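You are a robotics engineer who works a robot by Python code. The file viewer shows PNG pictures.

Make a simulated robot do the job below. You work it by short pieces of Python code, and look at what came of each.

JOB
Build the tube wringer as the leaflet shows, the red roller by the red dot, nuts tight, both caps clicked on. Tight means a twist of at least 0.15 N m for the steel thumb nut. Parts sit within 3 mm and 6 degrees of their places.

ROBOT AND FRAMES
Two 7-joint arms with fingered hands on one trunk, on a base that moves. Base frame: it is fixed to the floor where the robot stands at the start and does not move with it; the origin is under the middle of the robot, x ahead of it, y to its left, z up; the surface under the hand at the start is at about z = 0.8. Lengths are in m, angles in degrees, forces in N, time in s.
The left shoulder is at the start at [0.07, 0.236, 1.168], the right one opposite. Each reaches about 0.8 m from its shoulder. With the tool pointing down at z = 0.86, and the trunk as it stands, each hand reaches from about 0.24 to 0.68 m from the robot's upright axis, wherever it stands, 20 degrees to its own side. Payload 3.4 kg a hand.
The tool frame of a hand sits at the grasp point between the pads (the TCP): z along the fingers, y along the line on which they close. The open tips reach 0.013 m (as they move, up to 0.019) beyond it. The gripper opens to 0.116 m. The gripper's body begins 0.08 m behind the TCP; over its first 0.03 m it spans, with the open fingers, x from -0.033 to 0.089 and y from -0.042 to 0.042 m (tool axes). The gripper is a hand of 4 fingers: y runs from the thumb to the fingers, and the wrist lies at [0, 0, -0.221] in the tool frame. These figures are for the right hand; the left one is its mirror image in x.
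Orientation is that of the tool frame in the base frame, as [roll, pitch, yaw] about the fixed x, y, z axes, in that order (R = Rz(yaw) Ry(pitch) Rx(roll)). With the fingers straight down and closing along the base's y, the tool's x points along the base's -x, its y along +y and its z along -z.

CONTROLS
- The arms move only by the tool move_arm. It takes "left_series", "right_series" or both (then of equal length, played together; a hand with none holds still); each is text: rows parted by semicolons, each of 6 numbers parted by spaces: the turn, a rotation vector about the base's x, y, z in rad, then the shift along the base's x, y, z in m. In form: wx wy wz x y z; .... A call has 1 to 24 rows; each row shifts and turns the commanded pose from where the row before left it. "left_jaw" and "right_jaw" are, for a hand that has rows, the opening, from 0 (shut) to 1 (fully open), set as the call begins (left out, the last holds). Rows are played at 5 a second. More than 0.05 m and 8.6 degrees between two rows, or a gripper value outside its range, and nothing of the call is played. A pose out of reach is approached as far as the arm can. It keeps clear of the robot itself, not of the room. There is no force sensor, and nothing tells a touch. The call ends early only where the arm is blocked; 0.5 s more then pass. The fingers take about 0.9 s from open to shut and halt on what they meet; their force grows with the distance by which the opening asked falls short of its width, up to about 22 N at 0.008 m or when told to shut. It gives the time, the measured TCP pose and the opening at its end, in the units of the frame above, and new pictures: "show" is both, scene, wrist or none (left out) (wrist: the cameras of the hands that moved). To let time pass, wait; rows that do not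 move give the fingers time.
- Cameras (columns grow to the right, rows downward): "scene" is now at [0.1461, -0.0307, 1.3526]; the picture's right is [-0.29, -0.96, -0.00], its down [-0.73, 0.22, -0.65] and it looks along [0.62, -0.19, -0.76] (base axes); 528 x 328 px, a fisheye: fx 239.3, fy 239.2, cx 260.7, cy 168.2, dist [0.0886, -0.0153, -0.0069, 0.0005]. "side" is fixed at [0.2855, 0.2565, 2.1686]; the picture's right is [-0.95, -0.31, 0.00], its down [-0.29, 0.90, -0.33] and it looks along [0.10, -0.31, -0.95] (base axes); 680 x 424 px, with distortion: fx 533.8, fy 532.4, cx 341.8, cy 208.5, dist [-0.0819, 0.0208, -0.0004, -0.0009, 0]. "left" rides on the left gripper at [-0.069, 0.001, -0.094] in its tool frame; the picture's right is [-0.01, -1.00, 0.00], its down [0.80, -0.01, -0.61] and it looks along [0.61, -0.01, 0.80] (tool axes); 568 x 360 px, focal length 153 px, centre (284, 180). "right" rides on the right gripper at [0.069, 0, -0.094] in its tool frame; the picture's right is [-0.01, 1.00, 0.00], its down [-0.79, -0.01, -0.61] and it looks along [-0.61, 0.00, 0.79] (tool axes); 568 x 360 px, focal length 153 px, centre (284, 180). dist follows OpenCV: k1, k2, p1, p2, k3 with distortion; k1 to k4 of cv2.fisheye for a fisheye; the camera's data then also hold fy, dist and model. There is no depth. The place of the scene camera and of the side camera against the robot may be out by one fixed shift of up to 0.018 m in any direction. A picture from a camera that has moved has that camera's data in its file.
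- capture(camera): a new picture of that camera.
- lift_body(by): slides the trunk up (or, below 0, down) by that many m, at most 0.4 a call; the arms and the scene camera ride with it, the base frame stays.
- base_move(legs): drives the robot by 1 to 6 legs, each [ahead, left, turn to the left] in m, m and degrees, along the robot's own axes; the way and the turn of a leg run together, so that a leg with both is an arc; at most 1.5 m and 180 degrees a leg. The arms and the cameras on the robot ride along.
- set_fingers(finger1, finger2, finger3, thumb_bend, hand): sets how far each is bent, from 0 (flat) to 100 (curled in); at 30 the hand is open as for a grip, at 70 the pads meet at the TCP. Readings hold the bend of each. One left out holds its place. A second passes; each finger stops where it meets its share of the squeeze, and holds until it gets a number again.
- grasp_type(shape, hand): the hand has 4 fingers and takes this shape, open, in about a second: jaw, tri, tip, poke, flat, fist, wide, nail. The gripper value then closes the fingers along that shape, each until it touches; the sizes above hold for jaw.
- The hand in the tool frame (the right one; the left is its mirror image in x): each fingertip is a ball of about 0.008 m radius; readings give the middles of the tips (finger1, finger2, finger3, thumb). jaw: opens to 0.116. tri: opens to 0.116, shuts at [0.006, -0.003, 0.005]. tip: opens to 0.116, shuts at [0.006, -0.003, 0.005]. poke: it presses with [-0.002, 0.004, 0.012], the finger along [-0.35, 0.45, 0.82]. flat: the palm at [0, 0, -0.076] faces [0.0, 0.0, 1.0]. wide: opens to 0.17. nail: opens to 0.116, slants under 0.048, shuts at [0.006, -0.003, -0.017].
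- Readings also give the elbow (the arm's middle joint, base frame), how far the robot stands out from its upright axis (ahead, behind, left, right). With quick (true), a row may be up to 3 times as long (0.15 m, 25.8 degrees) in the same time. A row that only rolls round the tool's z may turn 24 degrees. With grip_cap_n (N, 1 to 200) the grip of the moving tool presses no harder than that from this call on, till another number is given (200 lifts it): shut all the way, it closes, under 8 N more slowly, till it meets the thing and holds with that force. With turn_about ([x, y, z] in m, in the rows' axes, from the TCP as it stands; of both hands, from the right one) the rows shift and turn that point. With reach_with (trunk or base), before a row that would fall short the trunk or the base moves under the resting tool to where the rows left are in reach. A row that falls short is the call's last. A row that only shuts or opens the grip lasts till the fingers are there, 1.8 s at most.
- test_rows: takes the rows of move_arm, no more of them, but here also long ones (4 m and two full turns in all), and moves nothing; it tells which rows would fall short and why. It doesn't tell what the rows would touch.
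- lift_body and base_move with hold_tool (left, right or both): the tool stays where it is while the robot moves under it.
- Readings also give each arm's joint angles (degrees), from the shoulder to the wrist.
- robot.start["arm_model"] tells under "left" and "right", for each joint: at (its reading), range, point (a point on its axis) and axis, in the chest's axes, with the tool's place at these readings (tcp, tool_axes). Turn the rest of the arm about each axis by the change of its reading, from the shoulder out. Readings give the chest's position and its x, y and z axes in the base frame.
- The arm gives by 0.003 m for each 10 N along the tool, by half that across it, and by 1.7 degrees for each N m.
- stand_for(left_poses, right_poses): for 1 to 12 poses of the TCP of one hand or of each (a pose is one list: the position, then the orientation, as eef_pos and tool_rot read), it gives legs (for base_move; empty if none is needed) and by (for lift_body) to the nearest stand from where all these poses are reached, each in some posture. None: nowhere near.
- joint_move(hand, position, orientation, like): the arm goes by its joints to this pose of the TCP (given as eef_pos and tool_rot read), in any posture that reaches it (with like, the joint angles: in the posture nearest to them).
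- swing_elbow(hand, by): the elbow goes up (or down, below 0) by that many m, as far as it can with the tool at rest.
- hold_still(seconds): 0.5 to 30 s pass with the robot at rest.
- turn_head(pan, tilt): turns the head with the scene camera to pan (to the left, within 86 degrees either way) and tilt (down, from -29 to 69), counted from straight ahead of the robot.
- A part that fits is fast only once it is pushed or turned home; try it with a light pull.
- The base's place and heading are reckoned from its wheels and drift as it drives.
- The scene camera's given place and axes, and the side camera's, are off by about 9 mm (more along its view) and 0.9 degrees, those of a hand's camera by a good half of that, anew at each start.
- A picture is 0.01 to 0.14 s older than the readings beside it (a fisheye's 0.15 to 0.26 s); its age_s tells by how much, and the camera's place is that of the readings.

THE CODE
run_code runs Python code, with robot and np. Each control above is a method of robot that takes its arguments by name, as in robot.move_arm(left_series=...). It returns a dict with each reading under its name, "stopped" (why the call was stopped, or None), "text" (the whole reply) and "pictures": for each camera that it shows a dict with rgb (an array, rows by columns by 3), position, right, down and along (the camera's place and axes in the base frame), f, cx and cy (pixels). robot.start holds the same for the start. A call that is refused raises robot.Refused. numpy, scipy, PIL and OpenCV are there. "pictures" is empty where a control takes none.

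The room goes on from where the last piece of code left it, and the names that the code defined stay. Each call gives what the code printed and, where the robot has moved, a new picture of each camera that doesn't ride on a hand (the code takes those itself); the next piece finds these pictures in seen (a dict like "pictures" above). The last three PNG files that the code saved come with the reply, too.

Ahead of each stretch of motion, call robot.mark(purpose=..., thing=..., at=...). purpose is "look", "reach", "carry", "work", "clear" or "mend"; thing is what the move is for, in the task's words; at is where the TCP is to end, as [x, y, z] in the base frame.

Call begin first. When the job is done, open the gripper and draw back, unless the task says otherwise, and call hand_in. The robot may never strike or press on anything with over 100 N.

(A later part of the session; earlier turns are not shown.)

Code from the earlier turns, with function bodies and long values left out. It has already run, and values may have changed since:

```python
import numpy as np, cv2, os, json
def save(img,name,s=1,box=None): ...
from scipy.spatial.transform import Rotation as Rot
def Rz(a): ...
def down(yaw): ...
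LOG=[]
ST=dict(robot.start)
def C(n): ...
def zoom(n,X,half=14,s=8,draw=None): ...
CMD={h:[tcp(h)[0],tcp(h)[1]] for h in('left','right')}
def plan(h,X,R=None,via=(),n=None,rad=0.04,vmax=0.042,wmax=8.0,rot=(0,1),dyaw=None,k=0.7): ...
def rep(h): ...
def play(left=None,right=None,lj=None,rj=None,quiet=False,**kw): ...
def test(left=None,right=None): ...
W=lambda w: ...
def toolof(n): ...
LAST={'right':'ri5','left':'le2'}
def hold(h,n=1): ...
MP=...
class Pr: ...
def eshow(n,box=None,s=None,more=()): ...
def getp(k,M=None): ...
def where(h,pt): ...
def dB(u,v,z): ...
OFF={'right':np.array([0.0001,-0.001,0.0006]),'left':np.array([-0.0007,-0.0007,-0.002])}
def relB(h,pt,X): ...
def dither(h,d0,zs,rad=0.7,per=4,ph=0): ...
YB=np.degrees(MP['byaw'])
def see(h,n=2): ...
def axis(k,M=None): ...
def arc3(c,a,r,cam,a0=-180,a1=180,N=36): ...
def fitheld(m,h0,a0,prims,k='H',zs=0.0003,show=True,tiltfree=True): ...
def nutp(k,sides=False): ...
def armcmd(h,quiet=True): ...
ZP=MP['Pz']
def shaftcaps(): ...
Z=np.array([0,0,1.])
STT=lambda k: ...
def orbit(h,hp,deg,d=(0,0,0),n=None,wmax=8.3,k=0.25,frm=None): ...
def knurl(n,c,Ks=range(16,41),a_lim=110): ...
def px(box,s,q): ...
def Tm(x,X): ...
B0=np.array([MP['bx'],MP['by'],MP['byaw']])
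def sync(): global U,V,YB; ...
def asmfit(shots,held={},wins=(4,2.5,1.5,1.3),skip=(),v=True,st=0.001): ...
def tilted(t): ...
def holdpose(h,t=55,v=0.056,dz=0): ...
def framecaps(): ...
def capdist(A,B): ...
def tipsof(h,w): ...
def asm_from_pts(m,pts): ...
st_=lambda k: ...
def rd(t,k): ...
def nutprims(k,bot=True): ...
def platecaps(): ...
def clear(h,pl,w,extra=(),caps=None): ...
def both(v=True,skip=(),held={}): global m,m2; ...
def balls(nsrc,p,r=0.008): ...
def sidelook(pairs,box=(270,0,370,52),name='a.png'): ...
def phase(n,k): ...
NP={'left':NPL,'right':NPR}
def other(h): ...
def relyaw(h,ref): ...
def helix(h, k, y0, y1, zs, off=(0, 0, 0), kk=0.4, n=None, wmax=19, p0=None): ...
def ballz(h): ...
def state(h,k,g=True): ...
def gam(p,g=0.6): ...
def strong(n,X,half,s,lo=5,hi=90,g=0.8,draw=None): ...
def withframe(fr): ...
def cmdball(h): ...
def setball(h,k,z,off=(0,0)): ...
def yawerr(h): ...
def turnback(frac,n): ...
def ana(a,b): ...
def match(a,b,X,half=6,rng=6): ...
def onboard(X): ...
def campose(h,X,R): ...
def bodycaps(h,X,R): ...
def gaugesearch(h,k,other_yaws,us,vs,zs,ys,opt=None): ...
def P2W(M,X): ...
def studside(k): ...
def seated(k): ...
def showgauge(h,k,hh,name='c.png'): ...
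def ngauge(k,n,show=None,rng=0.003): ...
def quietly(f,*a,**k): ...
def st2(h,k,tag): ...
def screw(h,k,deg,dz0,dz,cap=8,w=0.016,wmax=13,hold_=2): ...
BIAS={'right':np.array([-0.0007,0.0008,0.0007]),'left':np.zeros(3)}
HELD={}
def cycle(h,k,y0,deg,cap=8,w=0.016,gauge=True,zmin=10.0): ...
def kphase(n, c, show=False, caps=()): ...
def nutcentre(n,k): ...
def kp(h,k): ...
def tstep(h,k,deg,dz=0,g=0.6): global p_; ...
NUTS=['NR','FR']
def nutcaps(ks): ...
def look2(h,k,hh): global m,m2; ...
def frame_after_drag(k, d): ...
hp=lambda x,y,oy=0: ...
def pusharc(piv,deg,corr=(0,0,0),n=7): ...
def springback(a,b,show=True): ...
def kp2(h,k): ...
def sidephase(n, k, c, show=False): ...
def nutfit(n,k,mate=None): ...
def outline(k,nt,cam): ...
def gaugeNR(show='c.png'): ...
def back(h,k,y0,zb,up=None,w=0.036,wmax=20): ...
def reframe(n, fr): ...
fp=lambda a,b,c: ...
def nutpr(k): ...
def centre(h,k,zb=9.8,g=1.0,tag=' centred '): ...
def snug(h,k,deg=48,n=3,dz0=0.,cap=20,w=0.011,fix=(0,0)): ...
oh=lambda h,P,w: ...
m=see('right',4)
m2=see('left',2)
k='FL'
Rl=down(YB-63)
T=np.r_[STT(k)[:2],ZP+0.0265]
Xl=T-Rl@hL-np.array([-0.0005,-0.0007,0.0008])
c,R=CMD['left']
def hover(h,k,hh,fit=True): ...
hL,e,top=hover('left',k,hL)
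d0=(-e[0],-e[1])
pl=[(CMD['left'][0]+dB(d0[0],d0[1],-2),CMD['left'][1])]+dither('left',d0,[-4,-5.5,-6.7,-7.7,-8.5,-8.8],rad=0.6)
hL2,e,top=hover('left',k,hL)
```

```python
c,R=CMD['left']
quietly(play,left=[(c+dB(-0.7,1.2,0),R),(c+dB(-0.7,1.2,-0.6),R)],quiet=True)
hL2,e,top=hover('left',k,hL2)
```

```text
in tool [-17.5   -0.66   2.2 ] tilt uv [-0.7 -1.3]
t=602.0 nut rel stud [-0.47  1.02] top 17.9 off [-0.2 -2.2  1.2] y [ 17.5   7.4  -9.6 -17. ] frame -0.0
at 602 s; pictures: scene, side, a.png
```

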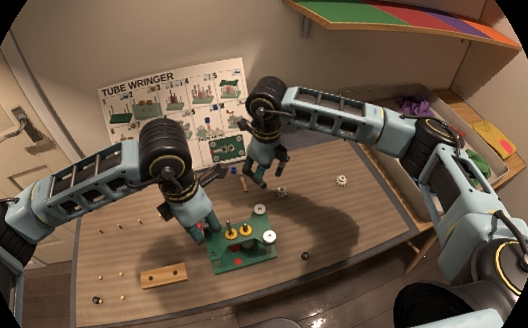

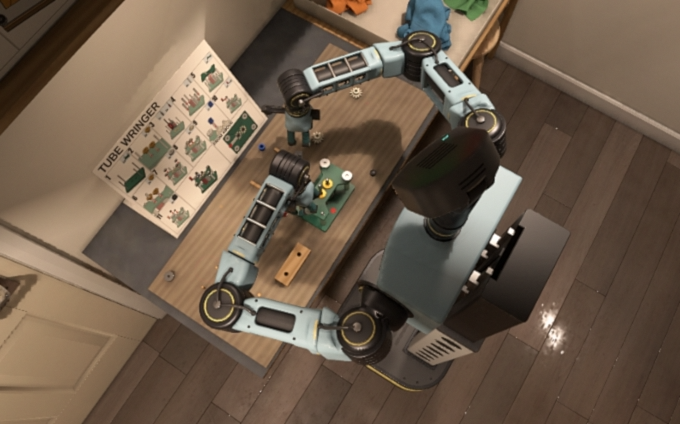

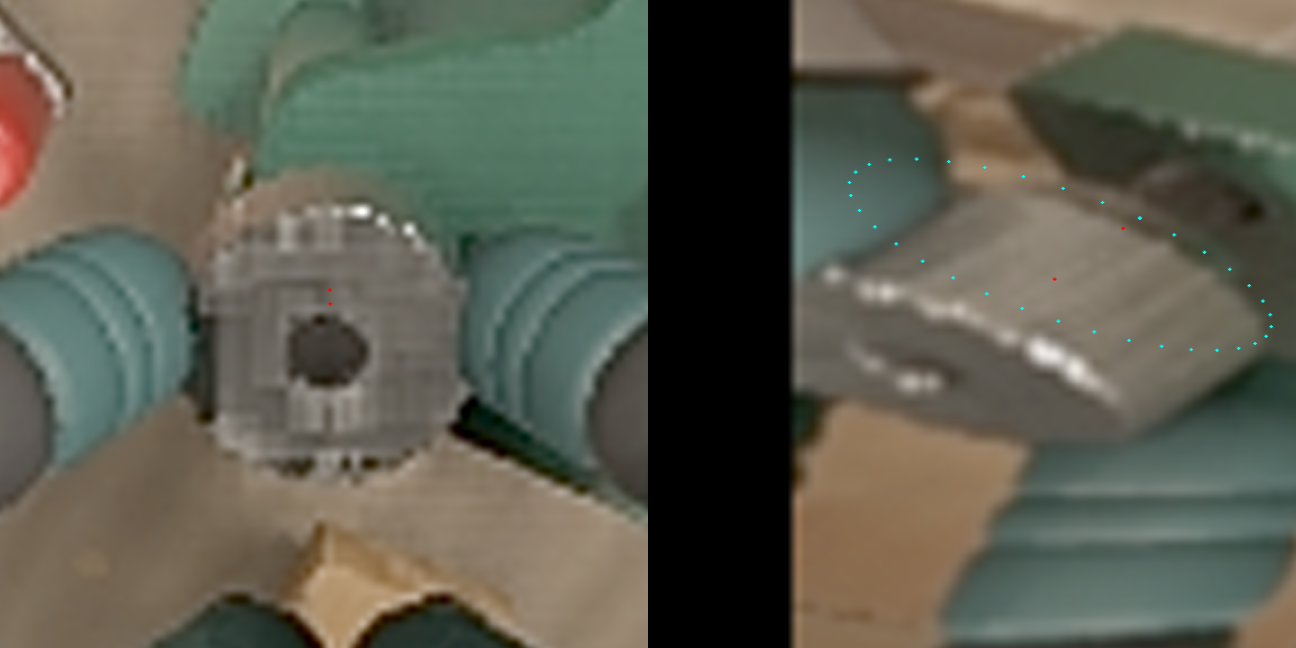

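```python
robot.mark(purpose='work',thing='far left thumb nut: screw it down',at=CMD['left'][0].tolist())
hp=np.array([-0.0183,-0.0005,0.002]); c,R=CMD['left']; c1=c+[0,0,-0.0012]
pl=[(c1,R)]+orbit('left',hp,-105,(0,0,-1.8),frm=(c1,R)); print(clear('left',pl,0.02,caps=shaftcaps()))
r=quietly(play,left=pl,quiet=True); print(r['stopped']); rep('left')
hL2,e,top=hover('left',k,hL2)
MP['nt']=top/1000+0.001; ngauge(k,m,'c.png',rng=0.003)
```

```text
[8, 11, 15, 20, 25, 30, 35, 39, 42, 44, 42, 39, 35, 31, 26, 22]
None
left t=605.7 [ 0.5484 -0.1428  0.9151] yaw -179.0 err mm [-0.7 -1.9  1.7] deg [ 0.5 -0.   3. ] w 0.0212 q [93, 21, -98, 104, -89, 83, -172] chest z 1.1665
in tool [-17.43  -1.18   2.15] tilt uv [ 0.  -1.6]
t=605.7 nut rel stud [0.39 0.18] top 15.9 off [-0.4 -1.   2.2] y [ 17.9   7.4  -9.6 -18.1] frame 0.1
GAUGE top 16.78 [16, 6]
at 606 s; pictures: scene, side, a.png, c.png
```

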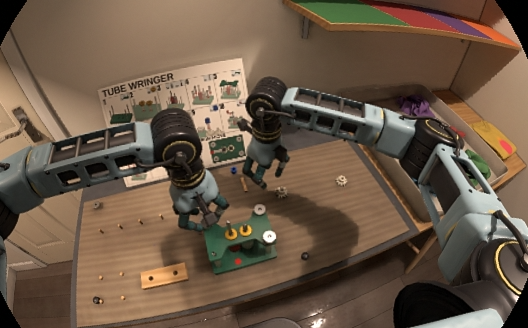

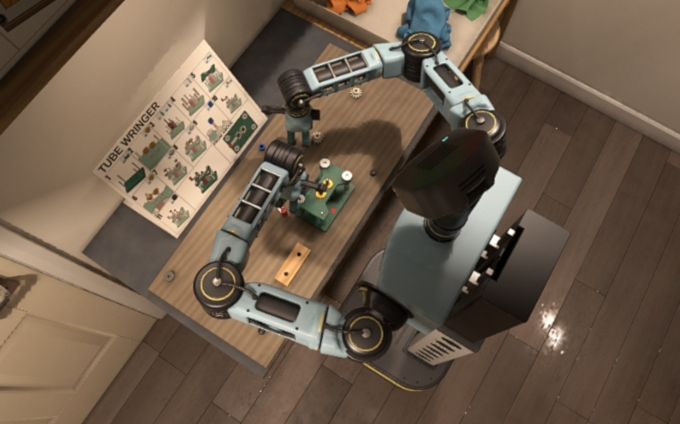

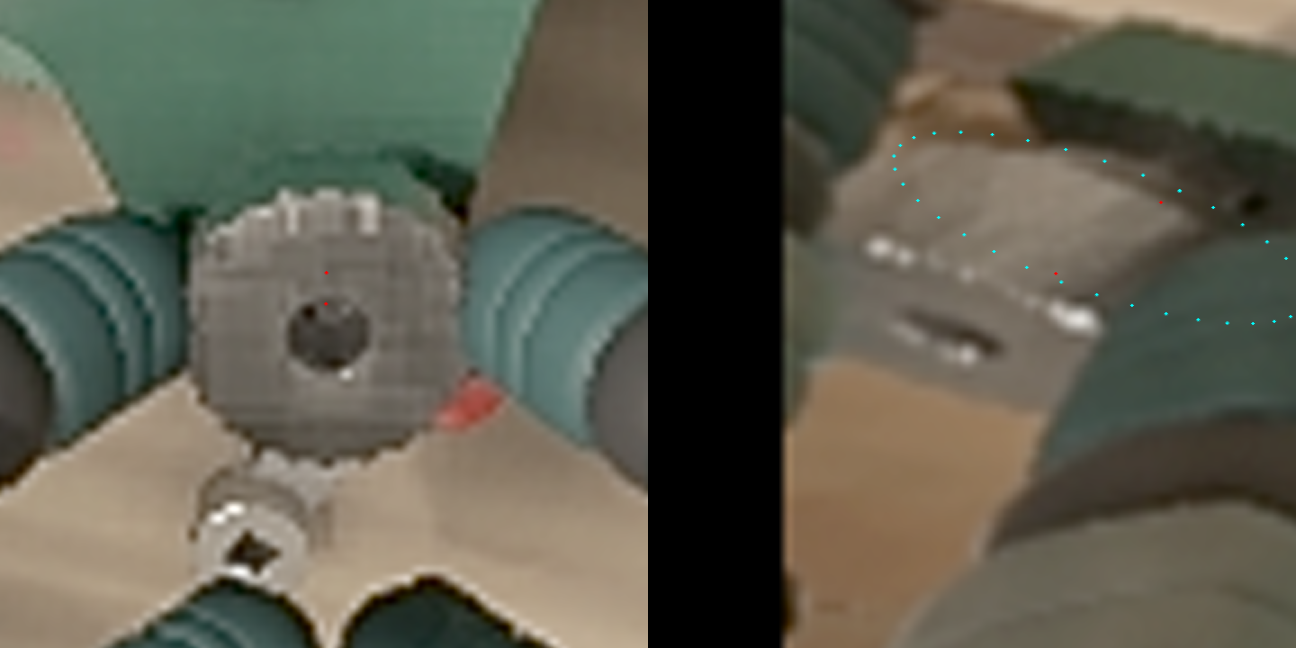

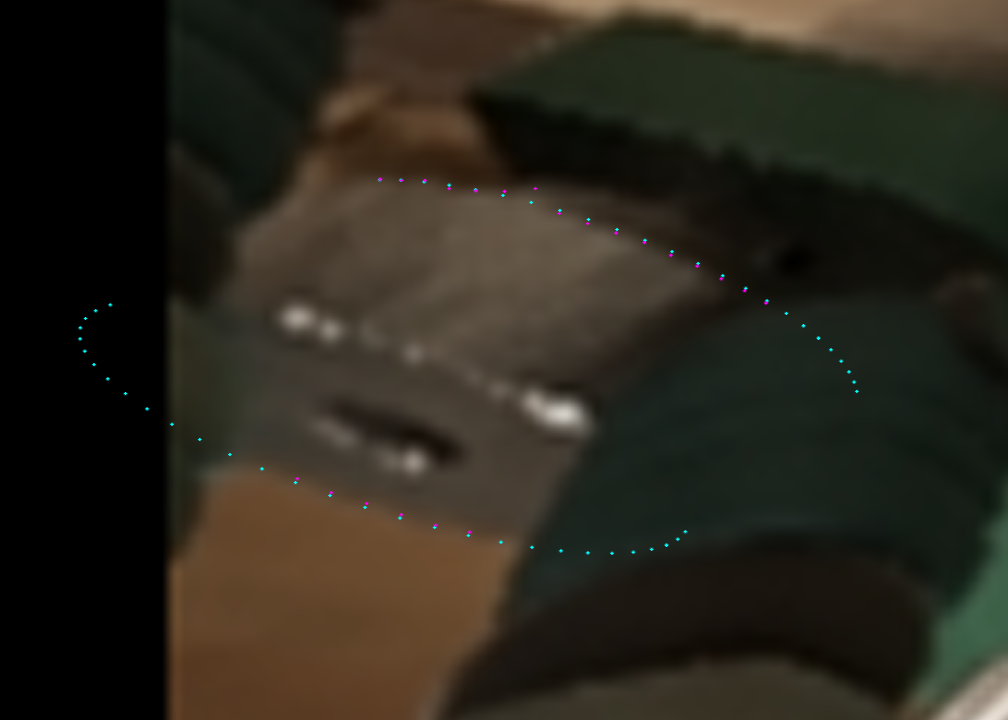

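```python
print(LOG[-1][1][-600:]); 
tx=robot.test_rows(left_series='0 0 0.1 0 0 0.002')['text']; print(tx)
import ast
P=np.array(ast.literal_eval([l for l in tx.split('\n') if 'fingertips at the last' in l][0].split(': ',1)[1])); F=np.array(ST['left_fingertips'])
c,R=CMD['left']; print(((P-(c+[0,0,0.002]+F@(Rz(np.degrees(0.1))@R).T))*1000).round(1))
```

```text
58.0, 58.0]
right_fingertips: [[0.0183, 0.0248, 0.0046], [-0.0186, 0.0253, 0.0058], [-0.0195, -0.0256, 0.0054], [0.02, -0.0252, 0.0052]]
right_joint angles: [71.1, 39.0, -76.1, 95.9, -104.6, 92.9, -62.3]
right_elbow: [0.3434, -0.5013, 1.0968]
left joints allow a turn about the tool's z of: [0.0, -340.0]
trunk travel left (down, up): [-0.676, 0.264]
robot x, y, heading: [0.1527, -0.0573, -13.8]
stands out: [0.581, 0.263, 0.363, 0.457]
chest position: [0.1566, -0.0591, 1.1665]
chest axes: [[0.9712, -0.2381, -0.0028], [0.2381, 0.9712, 0.0002], [0.0027, -0.0009, 1.0]]
head pan, tilt: [-16.9, 49.6]
every row is in reach
left fingertips at the last pose, as now bent (base frame): [[0.532, -0.159, 0.912], [0.569, -0.146, 0.915], [0.567, -0.128, 0.915], [0.528, -0.125, 0.912]]
[[ 0.5  1.   1.3]
 [ 0.4  1.1  0.8]
 [-0.8  2.1  0.3]
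 [-1.  -0.9  0.3]]
at 606 s; pictures: scene, side
```

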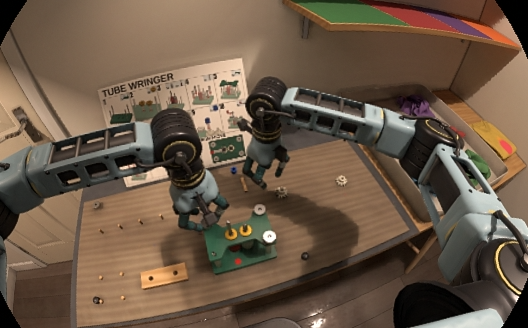

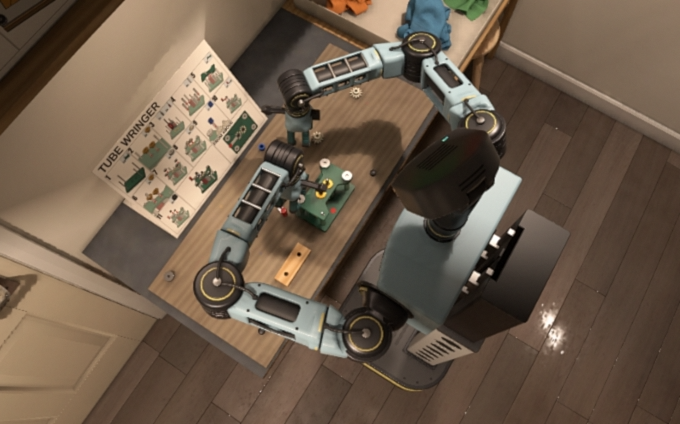

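```python
NPn={'left':NP['left'].copy(),'right':NP['right'].copy()}; NPf={'left':NP['left']*[-1,1,1],'right':NP['right']*[-1,1,1]}
c,R=CMD['left']; y=relyaw('left',-168); print(y)
for yy in (135,125,117,110,0,-13,-20,-30):
    Rr=down(YB+yy); X=np.r_[STT('FL')[:2],ZP+0.0105]-Rr@NPf['left']
    print(yy,clear('left',[(X,Rr)],0.034,caps=shaftcaps()),clear('left',[(X,Rr)],0.018,caps=shaftcaps()),round(1000*capdist(bodycaps('left',X,Rr),shaftcaps())),round(1000*capdist(oh('left',(X,Rr),0.034),oh('right',CMD['right'],0.034))))
Rl=down(YB+117); Xl=np.r_[STT('FL')[:2],ZP+0.029]-Rl@NPf['left']-np.array([-0.0005,-0.001,0.001])
out=np.r_[STT('FL')[:2],ZP+0.04]+dB(-8,30,0)
pl=plan('left',Xl,Rl,via=[c+[0,0,0.022],out,Xl+[0,0,0.006]],n=17,rad=0.015,rot=(0.12,0.97),k=0.35,dyaw=117-y)
NUTS.append('FL') if 'FL' not in NUTS else None
big=[(np.r_[STT('FL')[:2],ZP+0.004],np.r_[STT('FL')[:2],ZP+0.004]+[0,0,1e-4],0.0128,0.0128)]+[(a+[0,0,0.0045],b+[0,0,0.0045],r0,r1) for a,b,r0,r1 in nutcaps(['FL'])]
print(clear('left',pl,0.034,extra=big)); print(np.round([np.degrees(Rot.from_matrix(a[1]@b[1].T).magnitude()) for a,b in zip(pl[:-1],pl[1:])]))
print([round(1000*capdist(oh('left',P_,0.034),oh('right',CMD['right'],0.034))) for P_ in pl]); test(left=pl)
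```

```text
-167.76389263846954
135 [-7] [-4] 44 117
125 [-1] [1] 46 117
117 [5] [6] 47 117
110 [10] [10] 48 117
0 [14] [14] 48 69
-13 [5] [5] 47 66
-20 [-1] [1] 46 67
-30 [-7] [-4] 44 64
[3, 4, 3, 1, 3, 6, 9, 10, 10, 12, 10, 9, 9, 9, 11, 11, 10]
[ 0. 14. 17. 19. 20. 22. 23. 23. 23. 23. 22. 21. 20. 18. 15.  7.]
[75, 76, 79, 78, 81, 82, 71, 72, 89, 100, 105, 108, 110, 112, 117, 119, 119]
every row is in reach
left fingertips at the last pose, as now bent (base frame): [[0.506, -0.107, 0.927], [0.525, -0.141, 0.93], [0.542, -0.137, 0.931], [0.539, -0.098, 0.927]]
at 606 s; pictures: scene, side
```

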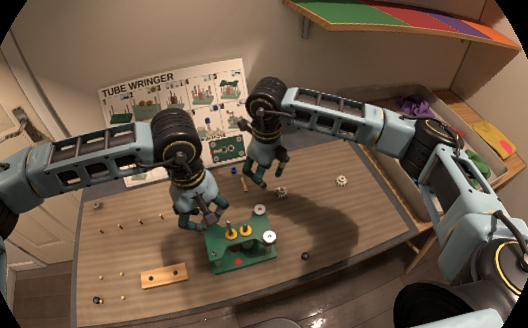

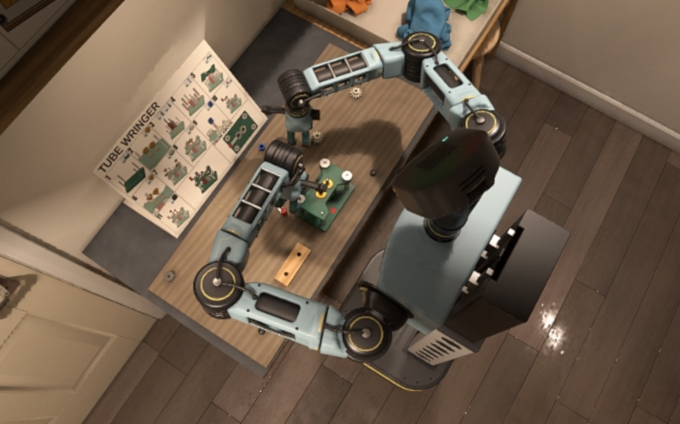

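```python
out=np.r_[STT('FL')[:2],ZP+0.047]+dB(-8,26,0)
pl=hold('left',2)+plan('left',Xl,Rl,via=[c+[0,0,0.028],out,Xl+[0,0,0.008]],n=17,rad=0.012,rot=(0.15,0.99),k=0.3,dyaw=117-y)
print(clear('left',pl,0.034,extra=big)); print(np.round([np.degrees(Rot.from_matrix(a[1]@b[1].T).magnitude()) for a,b in zip(pl[:-1],pl[1:])]))
r=quietly(play,left=pl,lj=W(0.034),quick=True,quiet=True); print(r['stopped']); rep('left')
NP['left']=NPf['left'].copy()
e,b,fr,yy=st2('left','FL',' over '); ngauge('FL',m,'c.png',rng=0.002); kp('left','FL'); print(OFF['left']*1000)
save(zoom(gam(C(m2)),STT('FL'),60,8),'a.png')
```

```text
[3, 3, 3, 4, 5, 4, 5, 9, 13, 14, 17, 17, 17, 16, 15, 13, 11, 10, 10]
[ 0.  0.  0.  7. 16. 18. 20. 21. 22. 23. 23. 23. 22. 22. 20. 19. 17. 12.]
None
left t=610.9 [ 0.5283 -0.1222  0.9304] yaw 105.9 err mm [ 1.  -0.7 -0.5] deg [ 0.1 -0.4  3.2] w 0.0347 q [100, 24, -102, 112, -85, 79, 116] chest z 1.1713
 over  t=611 rel [2.5 0.7] ball 30.4 off z 0.7 y [ 24.7  25.1 -24.4 -24.5] frame [ 8.5  2.1 -0.1] yawerr 3.16
GAUGE top 17.05 [24, 17]
   phase rel frame 14.8 [(1.1, 0.15, 160), (14.4, 0.2, 113), (0.3, 0.16, 273)] nut in tool [17.6  2.6 17. ]
[ 1.6517 -1.3067  0.7303]
at 611 s; pictures: scene, side, c.png, a.png
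```

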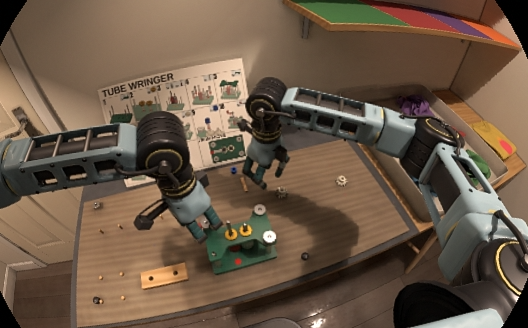

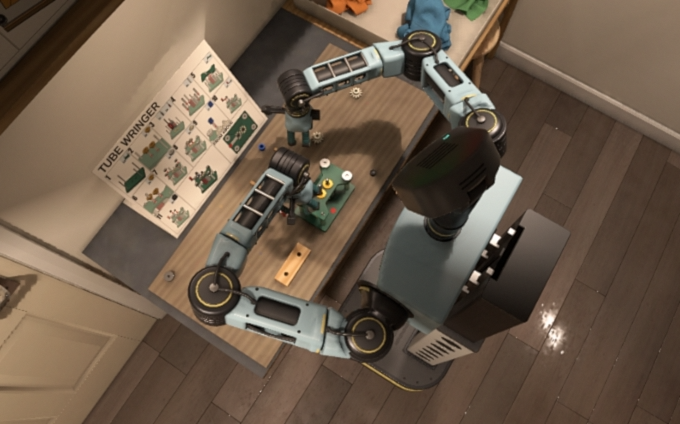

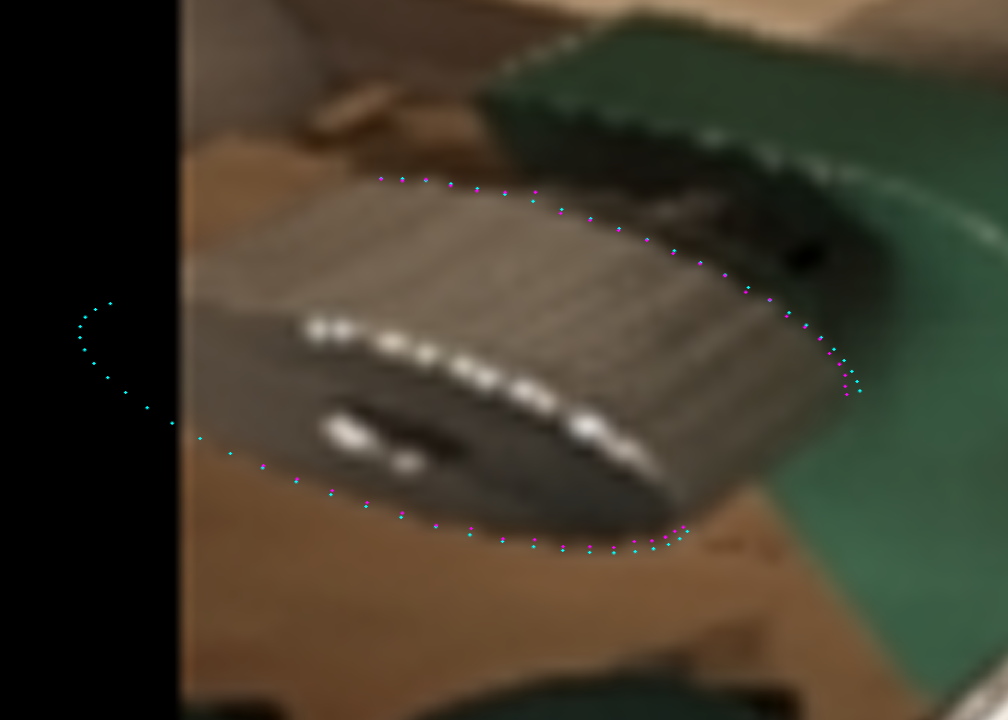

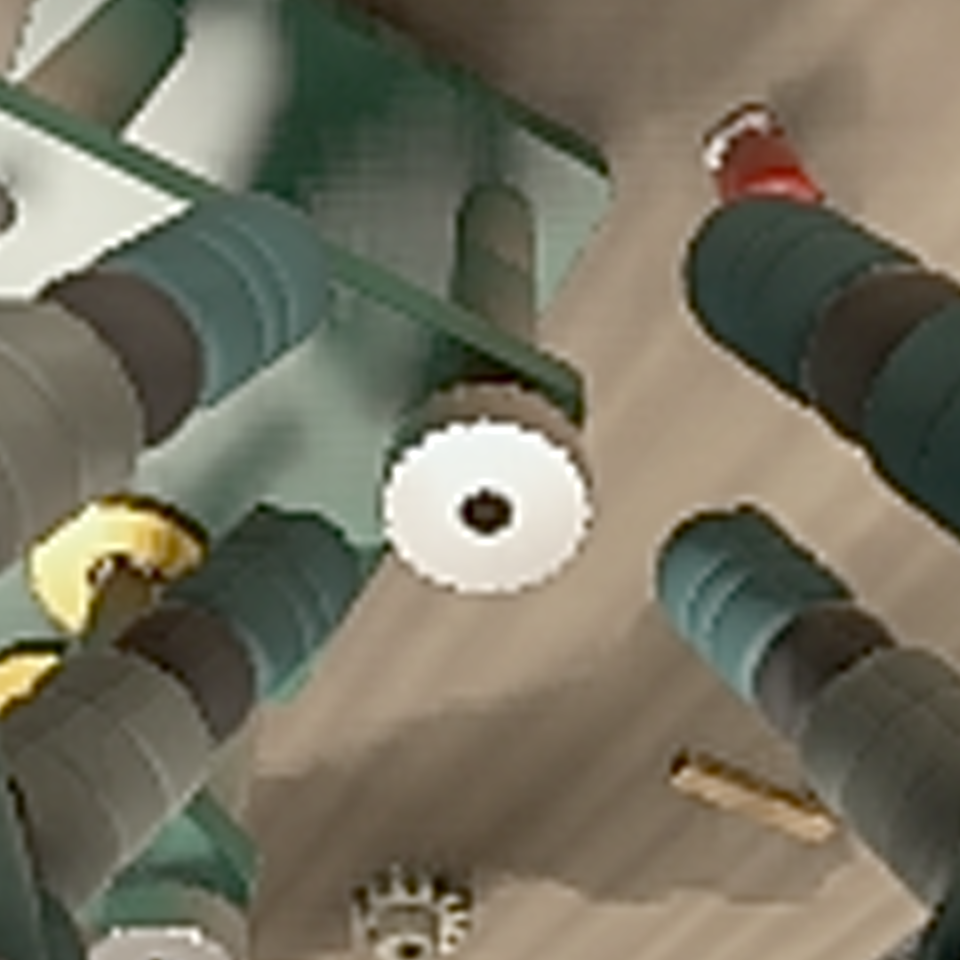

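```python
def resync(h,dyaw=0):
    CMD[h][1]=Rz(dyaw)@CMD[h][1]; a=armcmd(h); print('resync',((a-CMD[h][0])*1000).round(1)); CMD[h][0]=a; OFF[h]=toolof(LAST[h])[0]-a
resync('left',3.1); print(OFF['left']*1000)
BIAS['left']=np.array([0.0003,-0.0008,0.0008])
c,R=CMD['left']; Rl=down(YB+116); X=np.r_[STT('FL')[:2]-OFF['left'][:2],ZP+0.0122-0.0008]-Rl@NP['left']
quietly(play,left=plan('left',X,Rl,via=[np.r_[X[:2],c[2]-0.005]],n=4,rad=0.004,k=0.5,rot=(0,0.5)),quiet=True)
e,b,fr,yy=st2('left','FL',' open '); kp('left','FL'); print(OFF['left']*1000)
save(zoom(gam(C(m2)),STT('FL'),60,8),'a.png')
```

```text
resync [0.2 1.  0.2]
[ 1.4212 -2.2628  0.5591]
 open  t=612 rel [-1.7  0.6] ball 13.6 off z 0.4 y [ 24.7  25.1 -24.4 -24.5] frame [ 7.6  2.  -0.2] yawerr -0.05
   phase rel frame 0.3 [(1.3, 0.12, 160), (0.2, 0.19, 118), (0.7, 0.15, 278)] nut in tool [19.5 -1.2  0.1]
[-1.0296 -1.4162  0.4305]
at 612 s; pictures: scene, side, a.png
```

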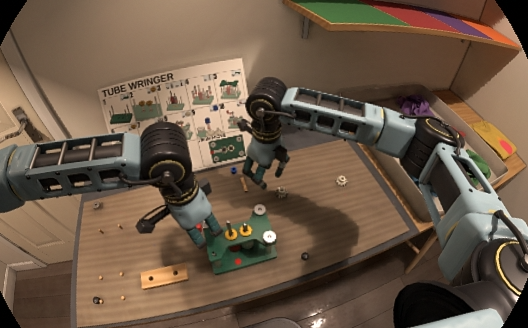

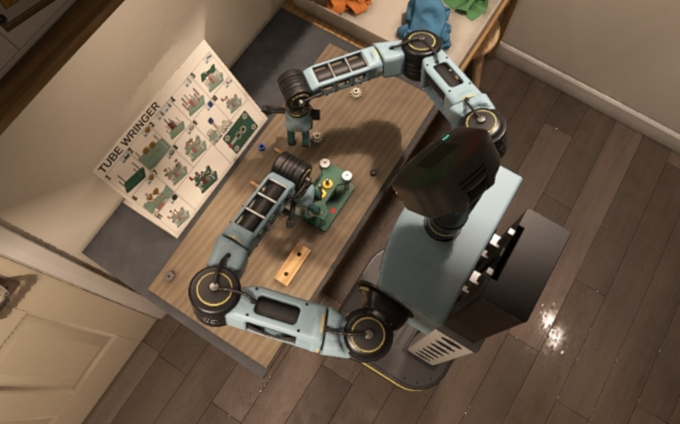

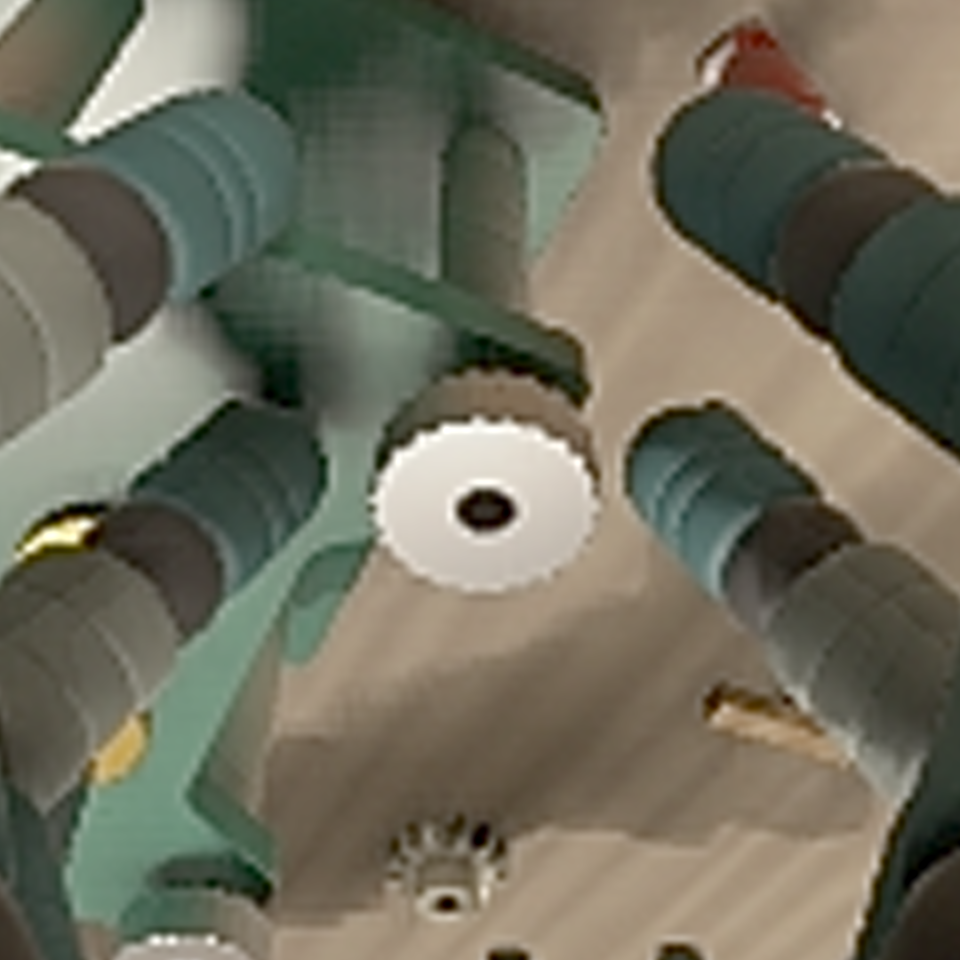

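```python
def stroke(h,k,deg,y0,cap=7,w=0.017,zmin=9.8,wmax=14,doback=True):
    nt=MP['nt']*1000; zb=max(zmin,nt-5.0); b=(where(h,NP[h])[2]-ZP)*1000
    r=screw(h,k,deg,np.clip(0.7*(zb-b),-1.3,0.7),-deg/360 if zb>zmin+0.3 else 0,cap=cap,w=w,wmax=wmax)
    e,b,fr,y=st2(h,k,' shut ')
    if r['stopped'] or np.abs(e[:2]).max()>5: print('CHECK'); return False
    if not doback: return True
    zb=max(zmin,nt-5.0-deg/360)
    back(h,k,y0,zb-BIAS[h][2]*1000,w=0.034,wmax=21)
    e2,b2,fr2,_=st2(h,k,' open '); ngauge(k,LAST[other(h)],'c.png',rng=0.001); print('   advance %.2f'%(nt-MP['nt']*1000),'off',(OFF[h]*1000).round(1))
    BIAS[h][:2]=0.5*BIAS[h][:2]+0.5*OFF[h][:2]
    return np.abs(e2[:2]).max()<4 and np.abs(fr2-fr).max()<2.5
ok=stroke('left','FL',127,116); print(ok)
save(zoom(gam(C(m2)),STT('FL'),60,8),'a.png')
```

```text
shut  t=615 rel [-1.   0.3] ball 12.0 off z 0.2 y [ 16.2  17.4 -18.  -16.8] frame [8.  1.6 0.3] yawerr -0.04
 open  t=618 rel [-0.5 -1.3] ball 11.7 off z 0.6 y [ 24.5  25.4 -24.9 -25.1] frame [ 7.8  2.  -0.2] yawerr 0.06
GAUGE top 16.93 [23, 18]
   advance 0.12 off [-0.3 -1.9  0.6]
True
at 618 s; pictures: scene, side, c.png, a.png
```

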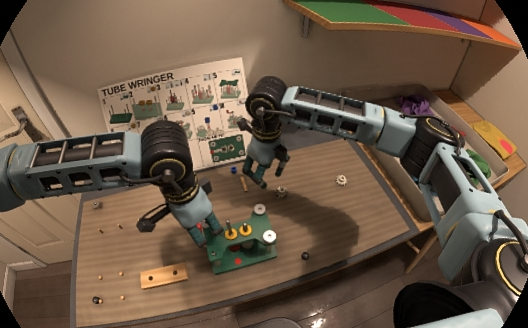

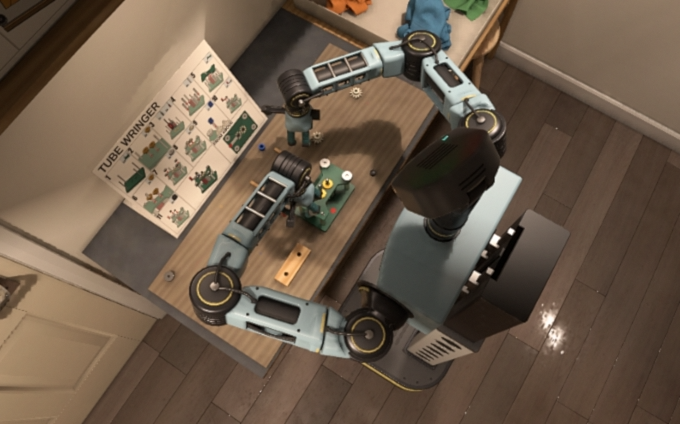

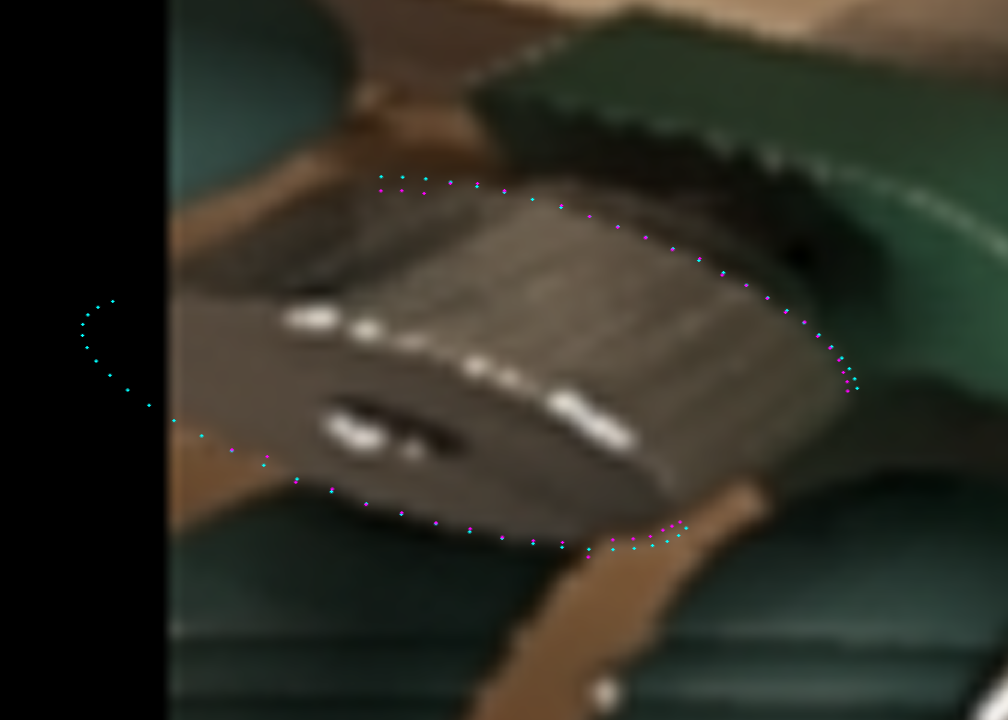

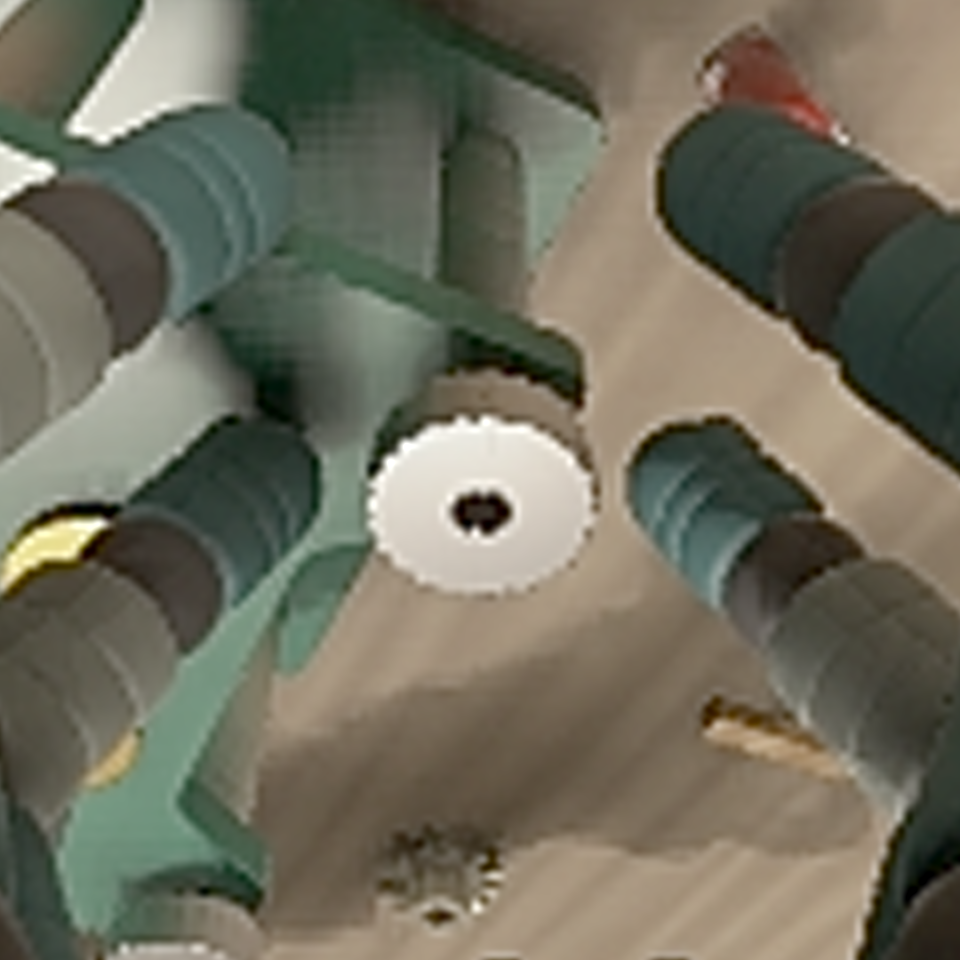

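```python
for i in range(3):
    ok=stroke('left','FL',127,116,cap=8,w=0.016)
    if not ok: break
print(ok); save(zoom(gam(C(m2)),STT('FL'),60,8),'a.png')
```

```text
shut  t=622 rel [-0.4  1. ] ball 12.7 off z 1.3 y [ 16.2  17.5 -19.  -16.5] frame [8.2 1.5 0.4] yawerr 0.24
 open  t=625 rel [-0.9  0.4] ball 13.2 off z 2.0 y [ 25.4  25.  -24.9 -25. ] frame [8.4 2.5 0. ] yawerr 0.08
GAUGE top 16.54 [24, 16]
   advance 0.39 off [-0.3 -0.2  2. ]
 shut  t=628 rel [-0.3  0.4] ball 12.4 off z 1.2 y [  7.9  18.5 -18.4 -11. ] frame [8.6 1.8 0.4] yawerr -0.19
 open  t=631 rel [-0.8  0.3] ball 14.3 off z 2.3 y [ 24.5  26.1 -25.5 -25.4] frame [ 8.4  2.4 -0.2] yawerr 0.03
GAUGE top 16.29 [24, 16]
   advance 0.25 off [-0.6 -0.2  2.3]
 shut  t=634 rel [0.9 1.1] ball 11.5 off z 2.4 y [ 15.9  17.  -18.9 -16. ] frame [9.3 1.2 0.4] yawerr -0.48
 open  t=637 rel [ 0.7 -1.5] ball 12.3 off z 1.7 y [ 25.2  25.  -25.1 -25.5] frame [ 8.4  1.9 -0.1] yawerr -0.06
GAUGE top 15.91 [23, 16]
   advance 0.38 off [-0.6 -1.8  1.7]
True
at 637 s; pictures: scene, side, c.png, a.png
```

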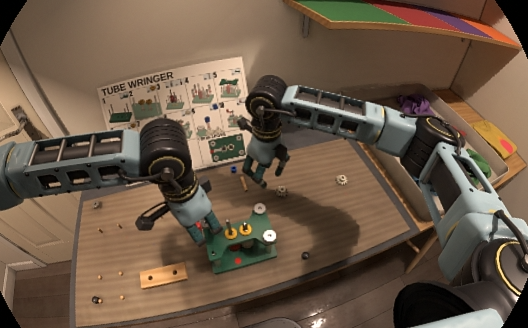

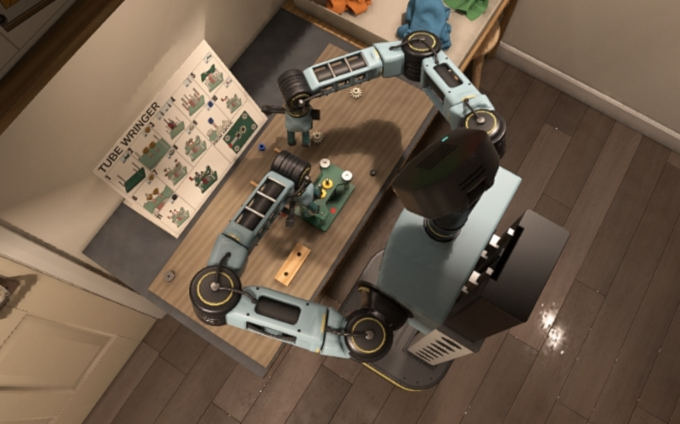

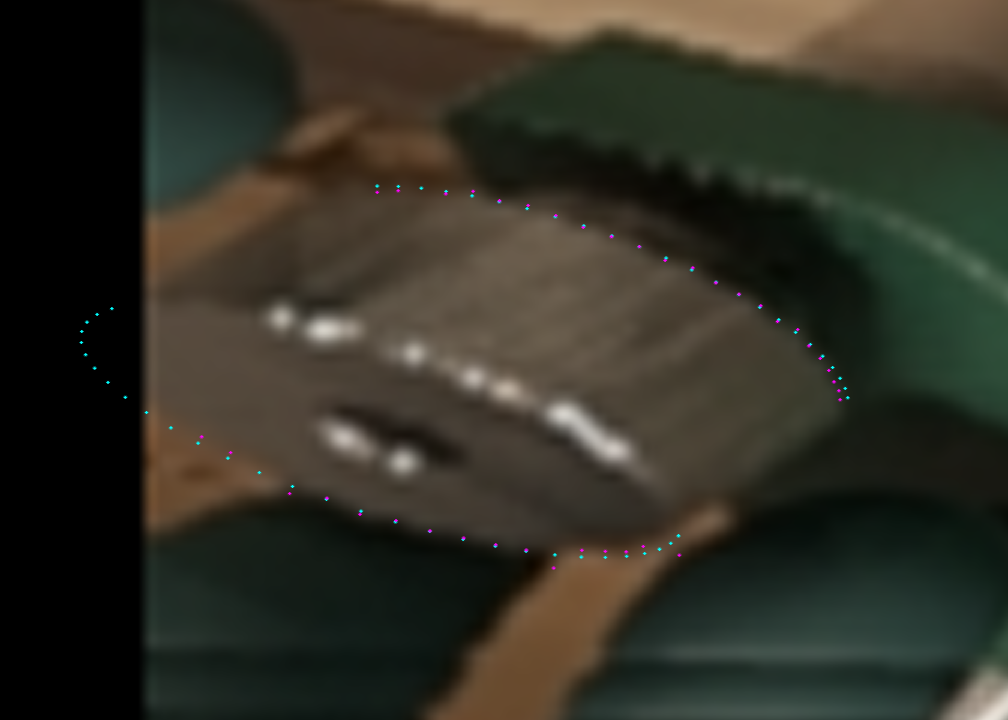

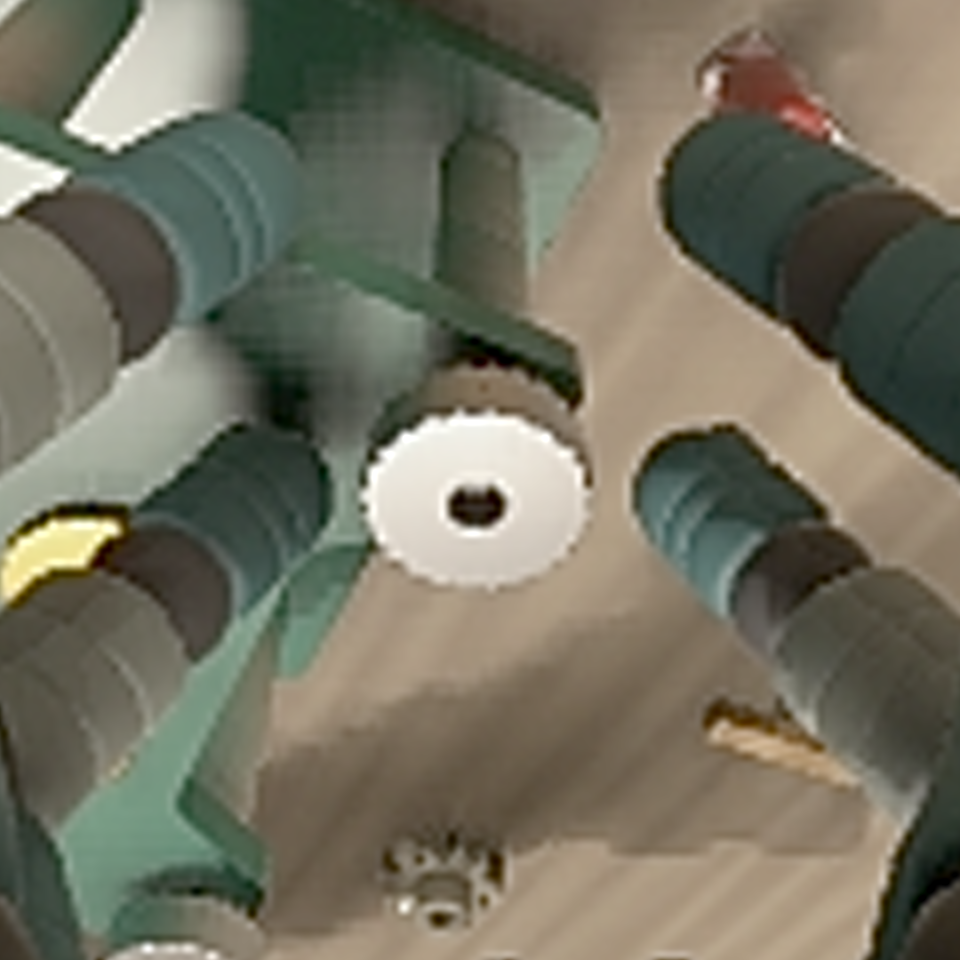

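```python
BIAS['left'][2]=0.0014
for i in range(5):
    ok=stroke('left','FL',127,116,cap=8,w=0.016)
    if not ok: break
print(ok); save(zoom(gam(C(m2)),STT('FL'),60,8),'a.png')
```

```text
shut  t=640 rel [1.  0.7] ball 10.8 off z 1.6 y [ 15.9  16.9 -17.6 -16.7] frame [9.2 1.5 0.4] yawerr -0.24
 open  t=642 rel [ 0.9 -0. ] ball 14.0 off z 3.5 y [ 24.8  24.6 -25.6 -25.2] frame [8.7 2.3 0. ] yawerr 0.20
GAUGE top 15.65 [24, 17]
   advance 0.25 off [ 0.  -1.   3.5]
 shut  t=646 rel [0.2 0.6] ball 11.2 off z 2.5 y [  6.7  18.  -18.1  -9.8] frame [8.4 0.8 0.4] yawerr -0.05
 open  t=648 rel [-0.2 -0.2] ball 15.3 off z 5.2 y [ 24.1  25.9 -26.1 -24.2] frame [ 8.8  1.1 -0.1] yawerr 0.03
GAUGE top 15.27 [24, 14]
   advance 0.38 off [ 0.2 -1.2  5.2]
 shut  t=651 rel [-0.9 -0.3] ball 11.4 off z 3.1 y [  8.1  18.6 -17.2 -11. ] frame [8.6 1.2 0.4] yawerr -0.26
 open  t=654 rel [-1.1 -0.2] ball 11.8 off z 3.1 y [ 25.2  25.  -25.2 -24.9] frame [ 8.2  2.5 -0.1] yawerr -0.04
GAUGE top 14.99 [23, 15]
   advance 0.28 off [-1.1 -0.1  3.1]
 shut  t=657 rel [-0.9  0.7] ball 11.0 off z 2.5 y [  5.9  18.  -18.3 -11.8] frame [8.5 1.1 0.4] yawerr 0.12
 open  t=660 rel [ 0.8 -1.2] ball 13.4 off z 3.9 y [ 24.9  24.5 -25.6 -25.7] frame [8.6 1.7 0.1] yawerr 0.18
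GAUGE top 14.58 [23, 17]
   advance 0.41 off [ 0.2 -1.7  3.9]
 shut  t=663 rel [-0.1  0.5] ball 11.8 off z 3.2 y [  5.2  17.6 -18.3 -11.2] frame [9.3 0.9 0.3] yawerr 0.03
 open  t=665 rel [ 1.9 -0.3] ball 12.5 off z 3.6 y [ 25.5  24.7 -24.7 -25.2] frame [8.7 2.  0. ] yawerr -0.08
GAUGE top 14.34 [22, 18]
   advance 0.24 off [ 1.2 -0.9  3.6]
True
at 665 s; pictures: scene, side, c.png, a.png
```

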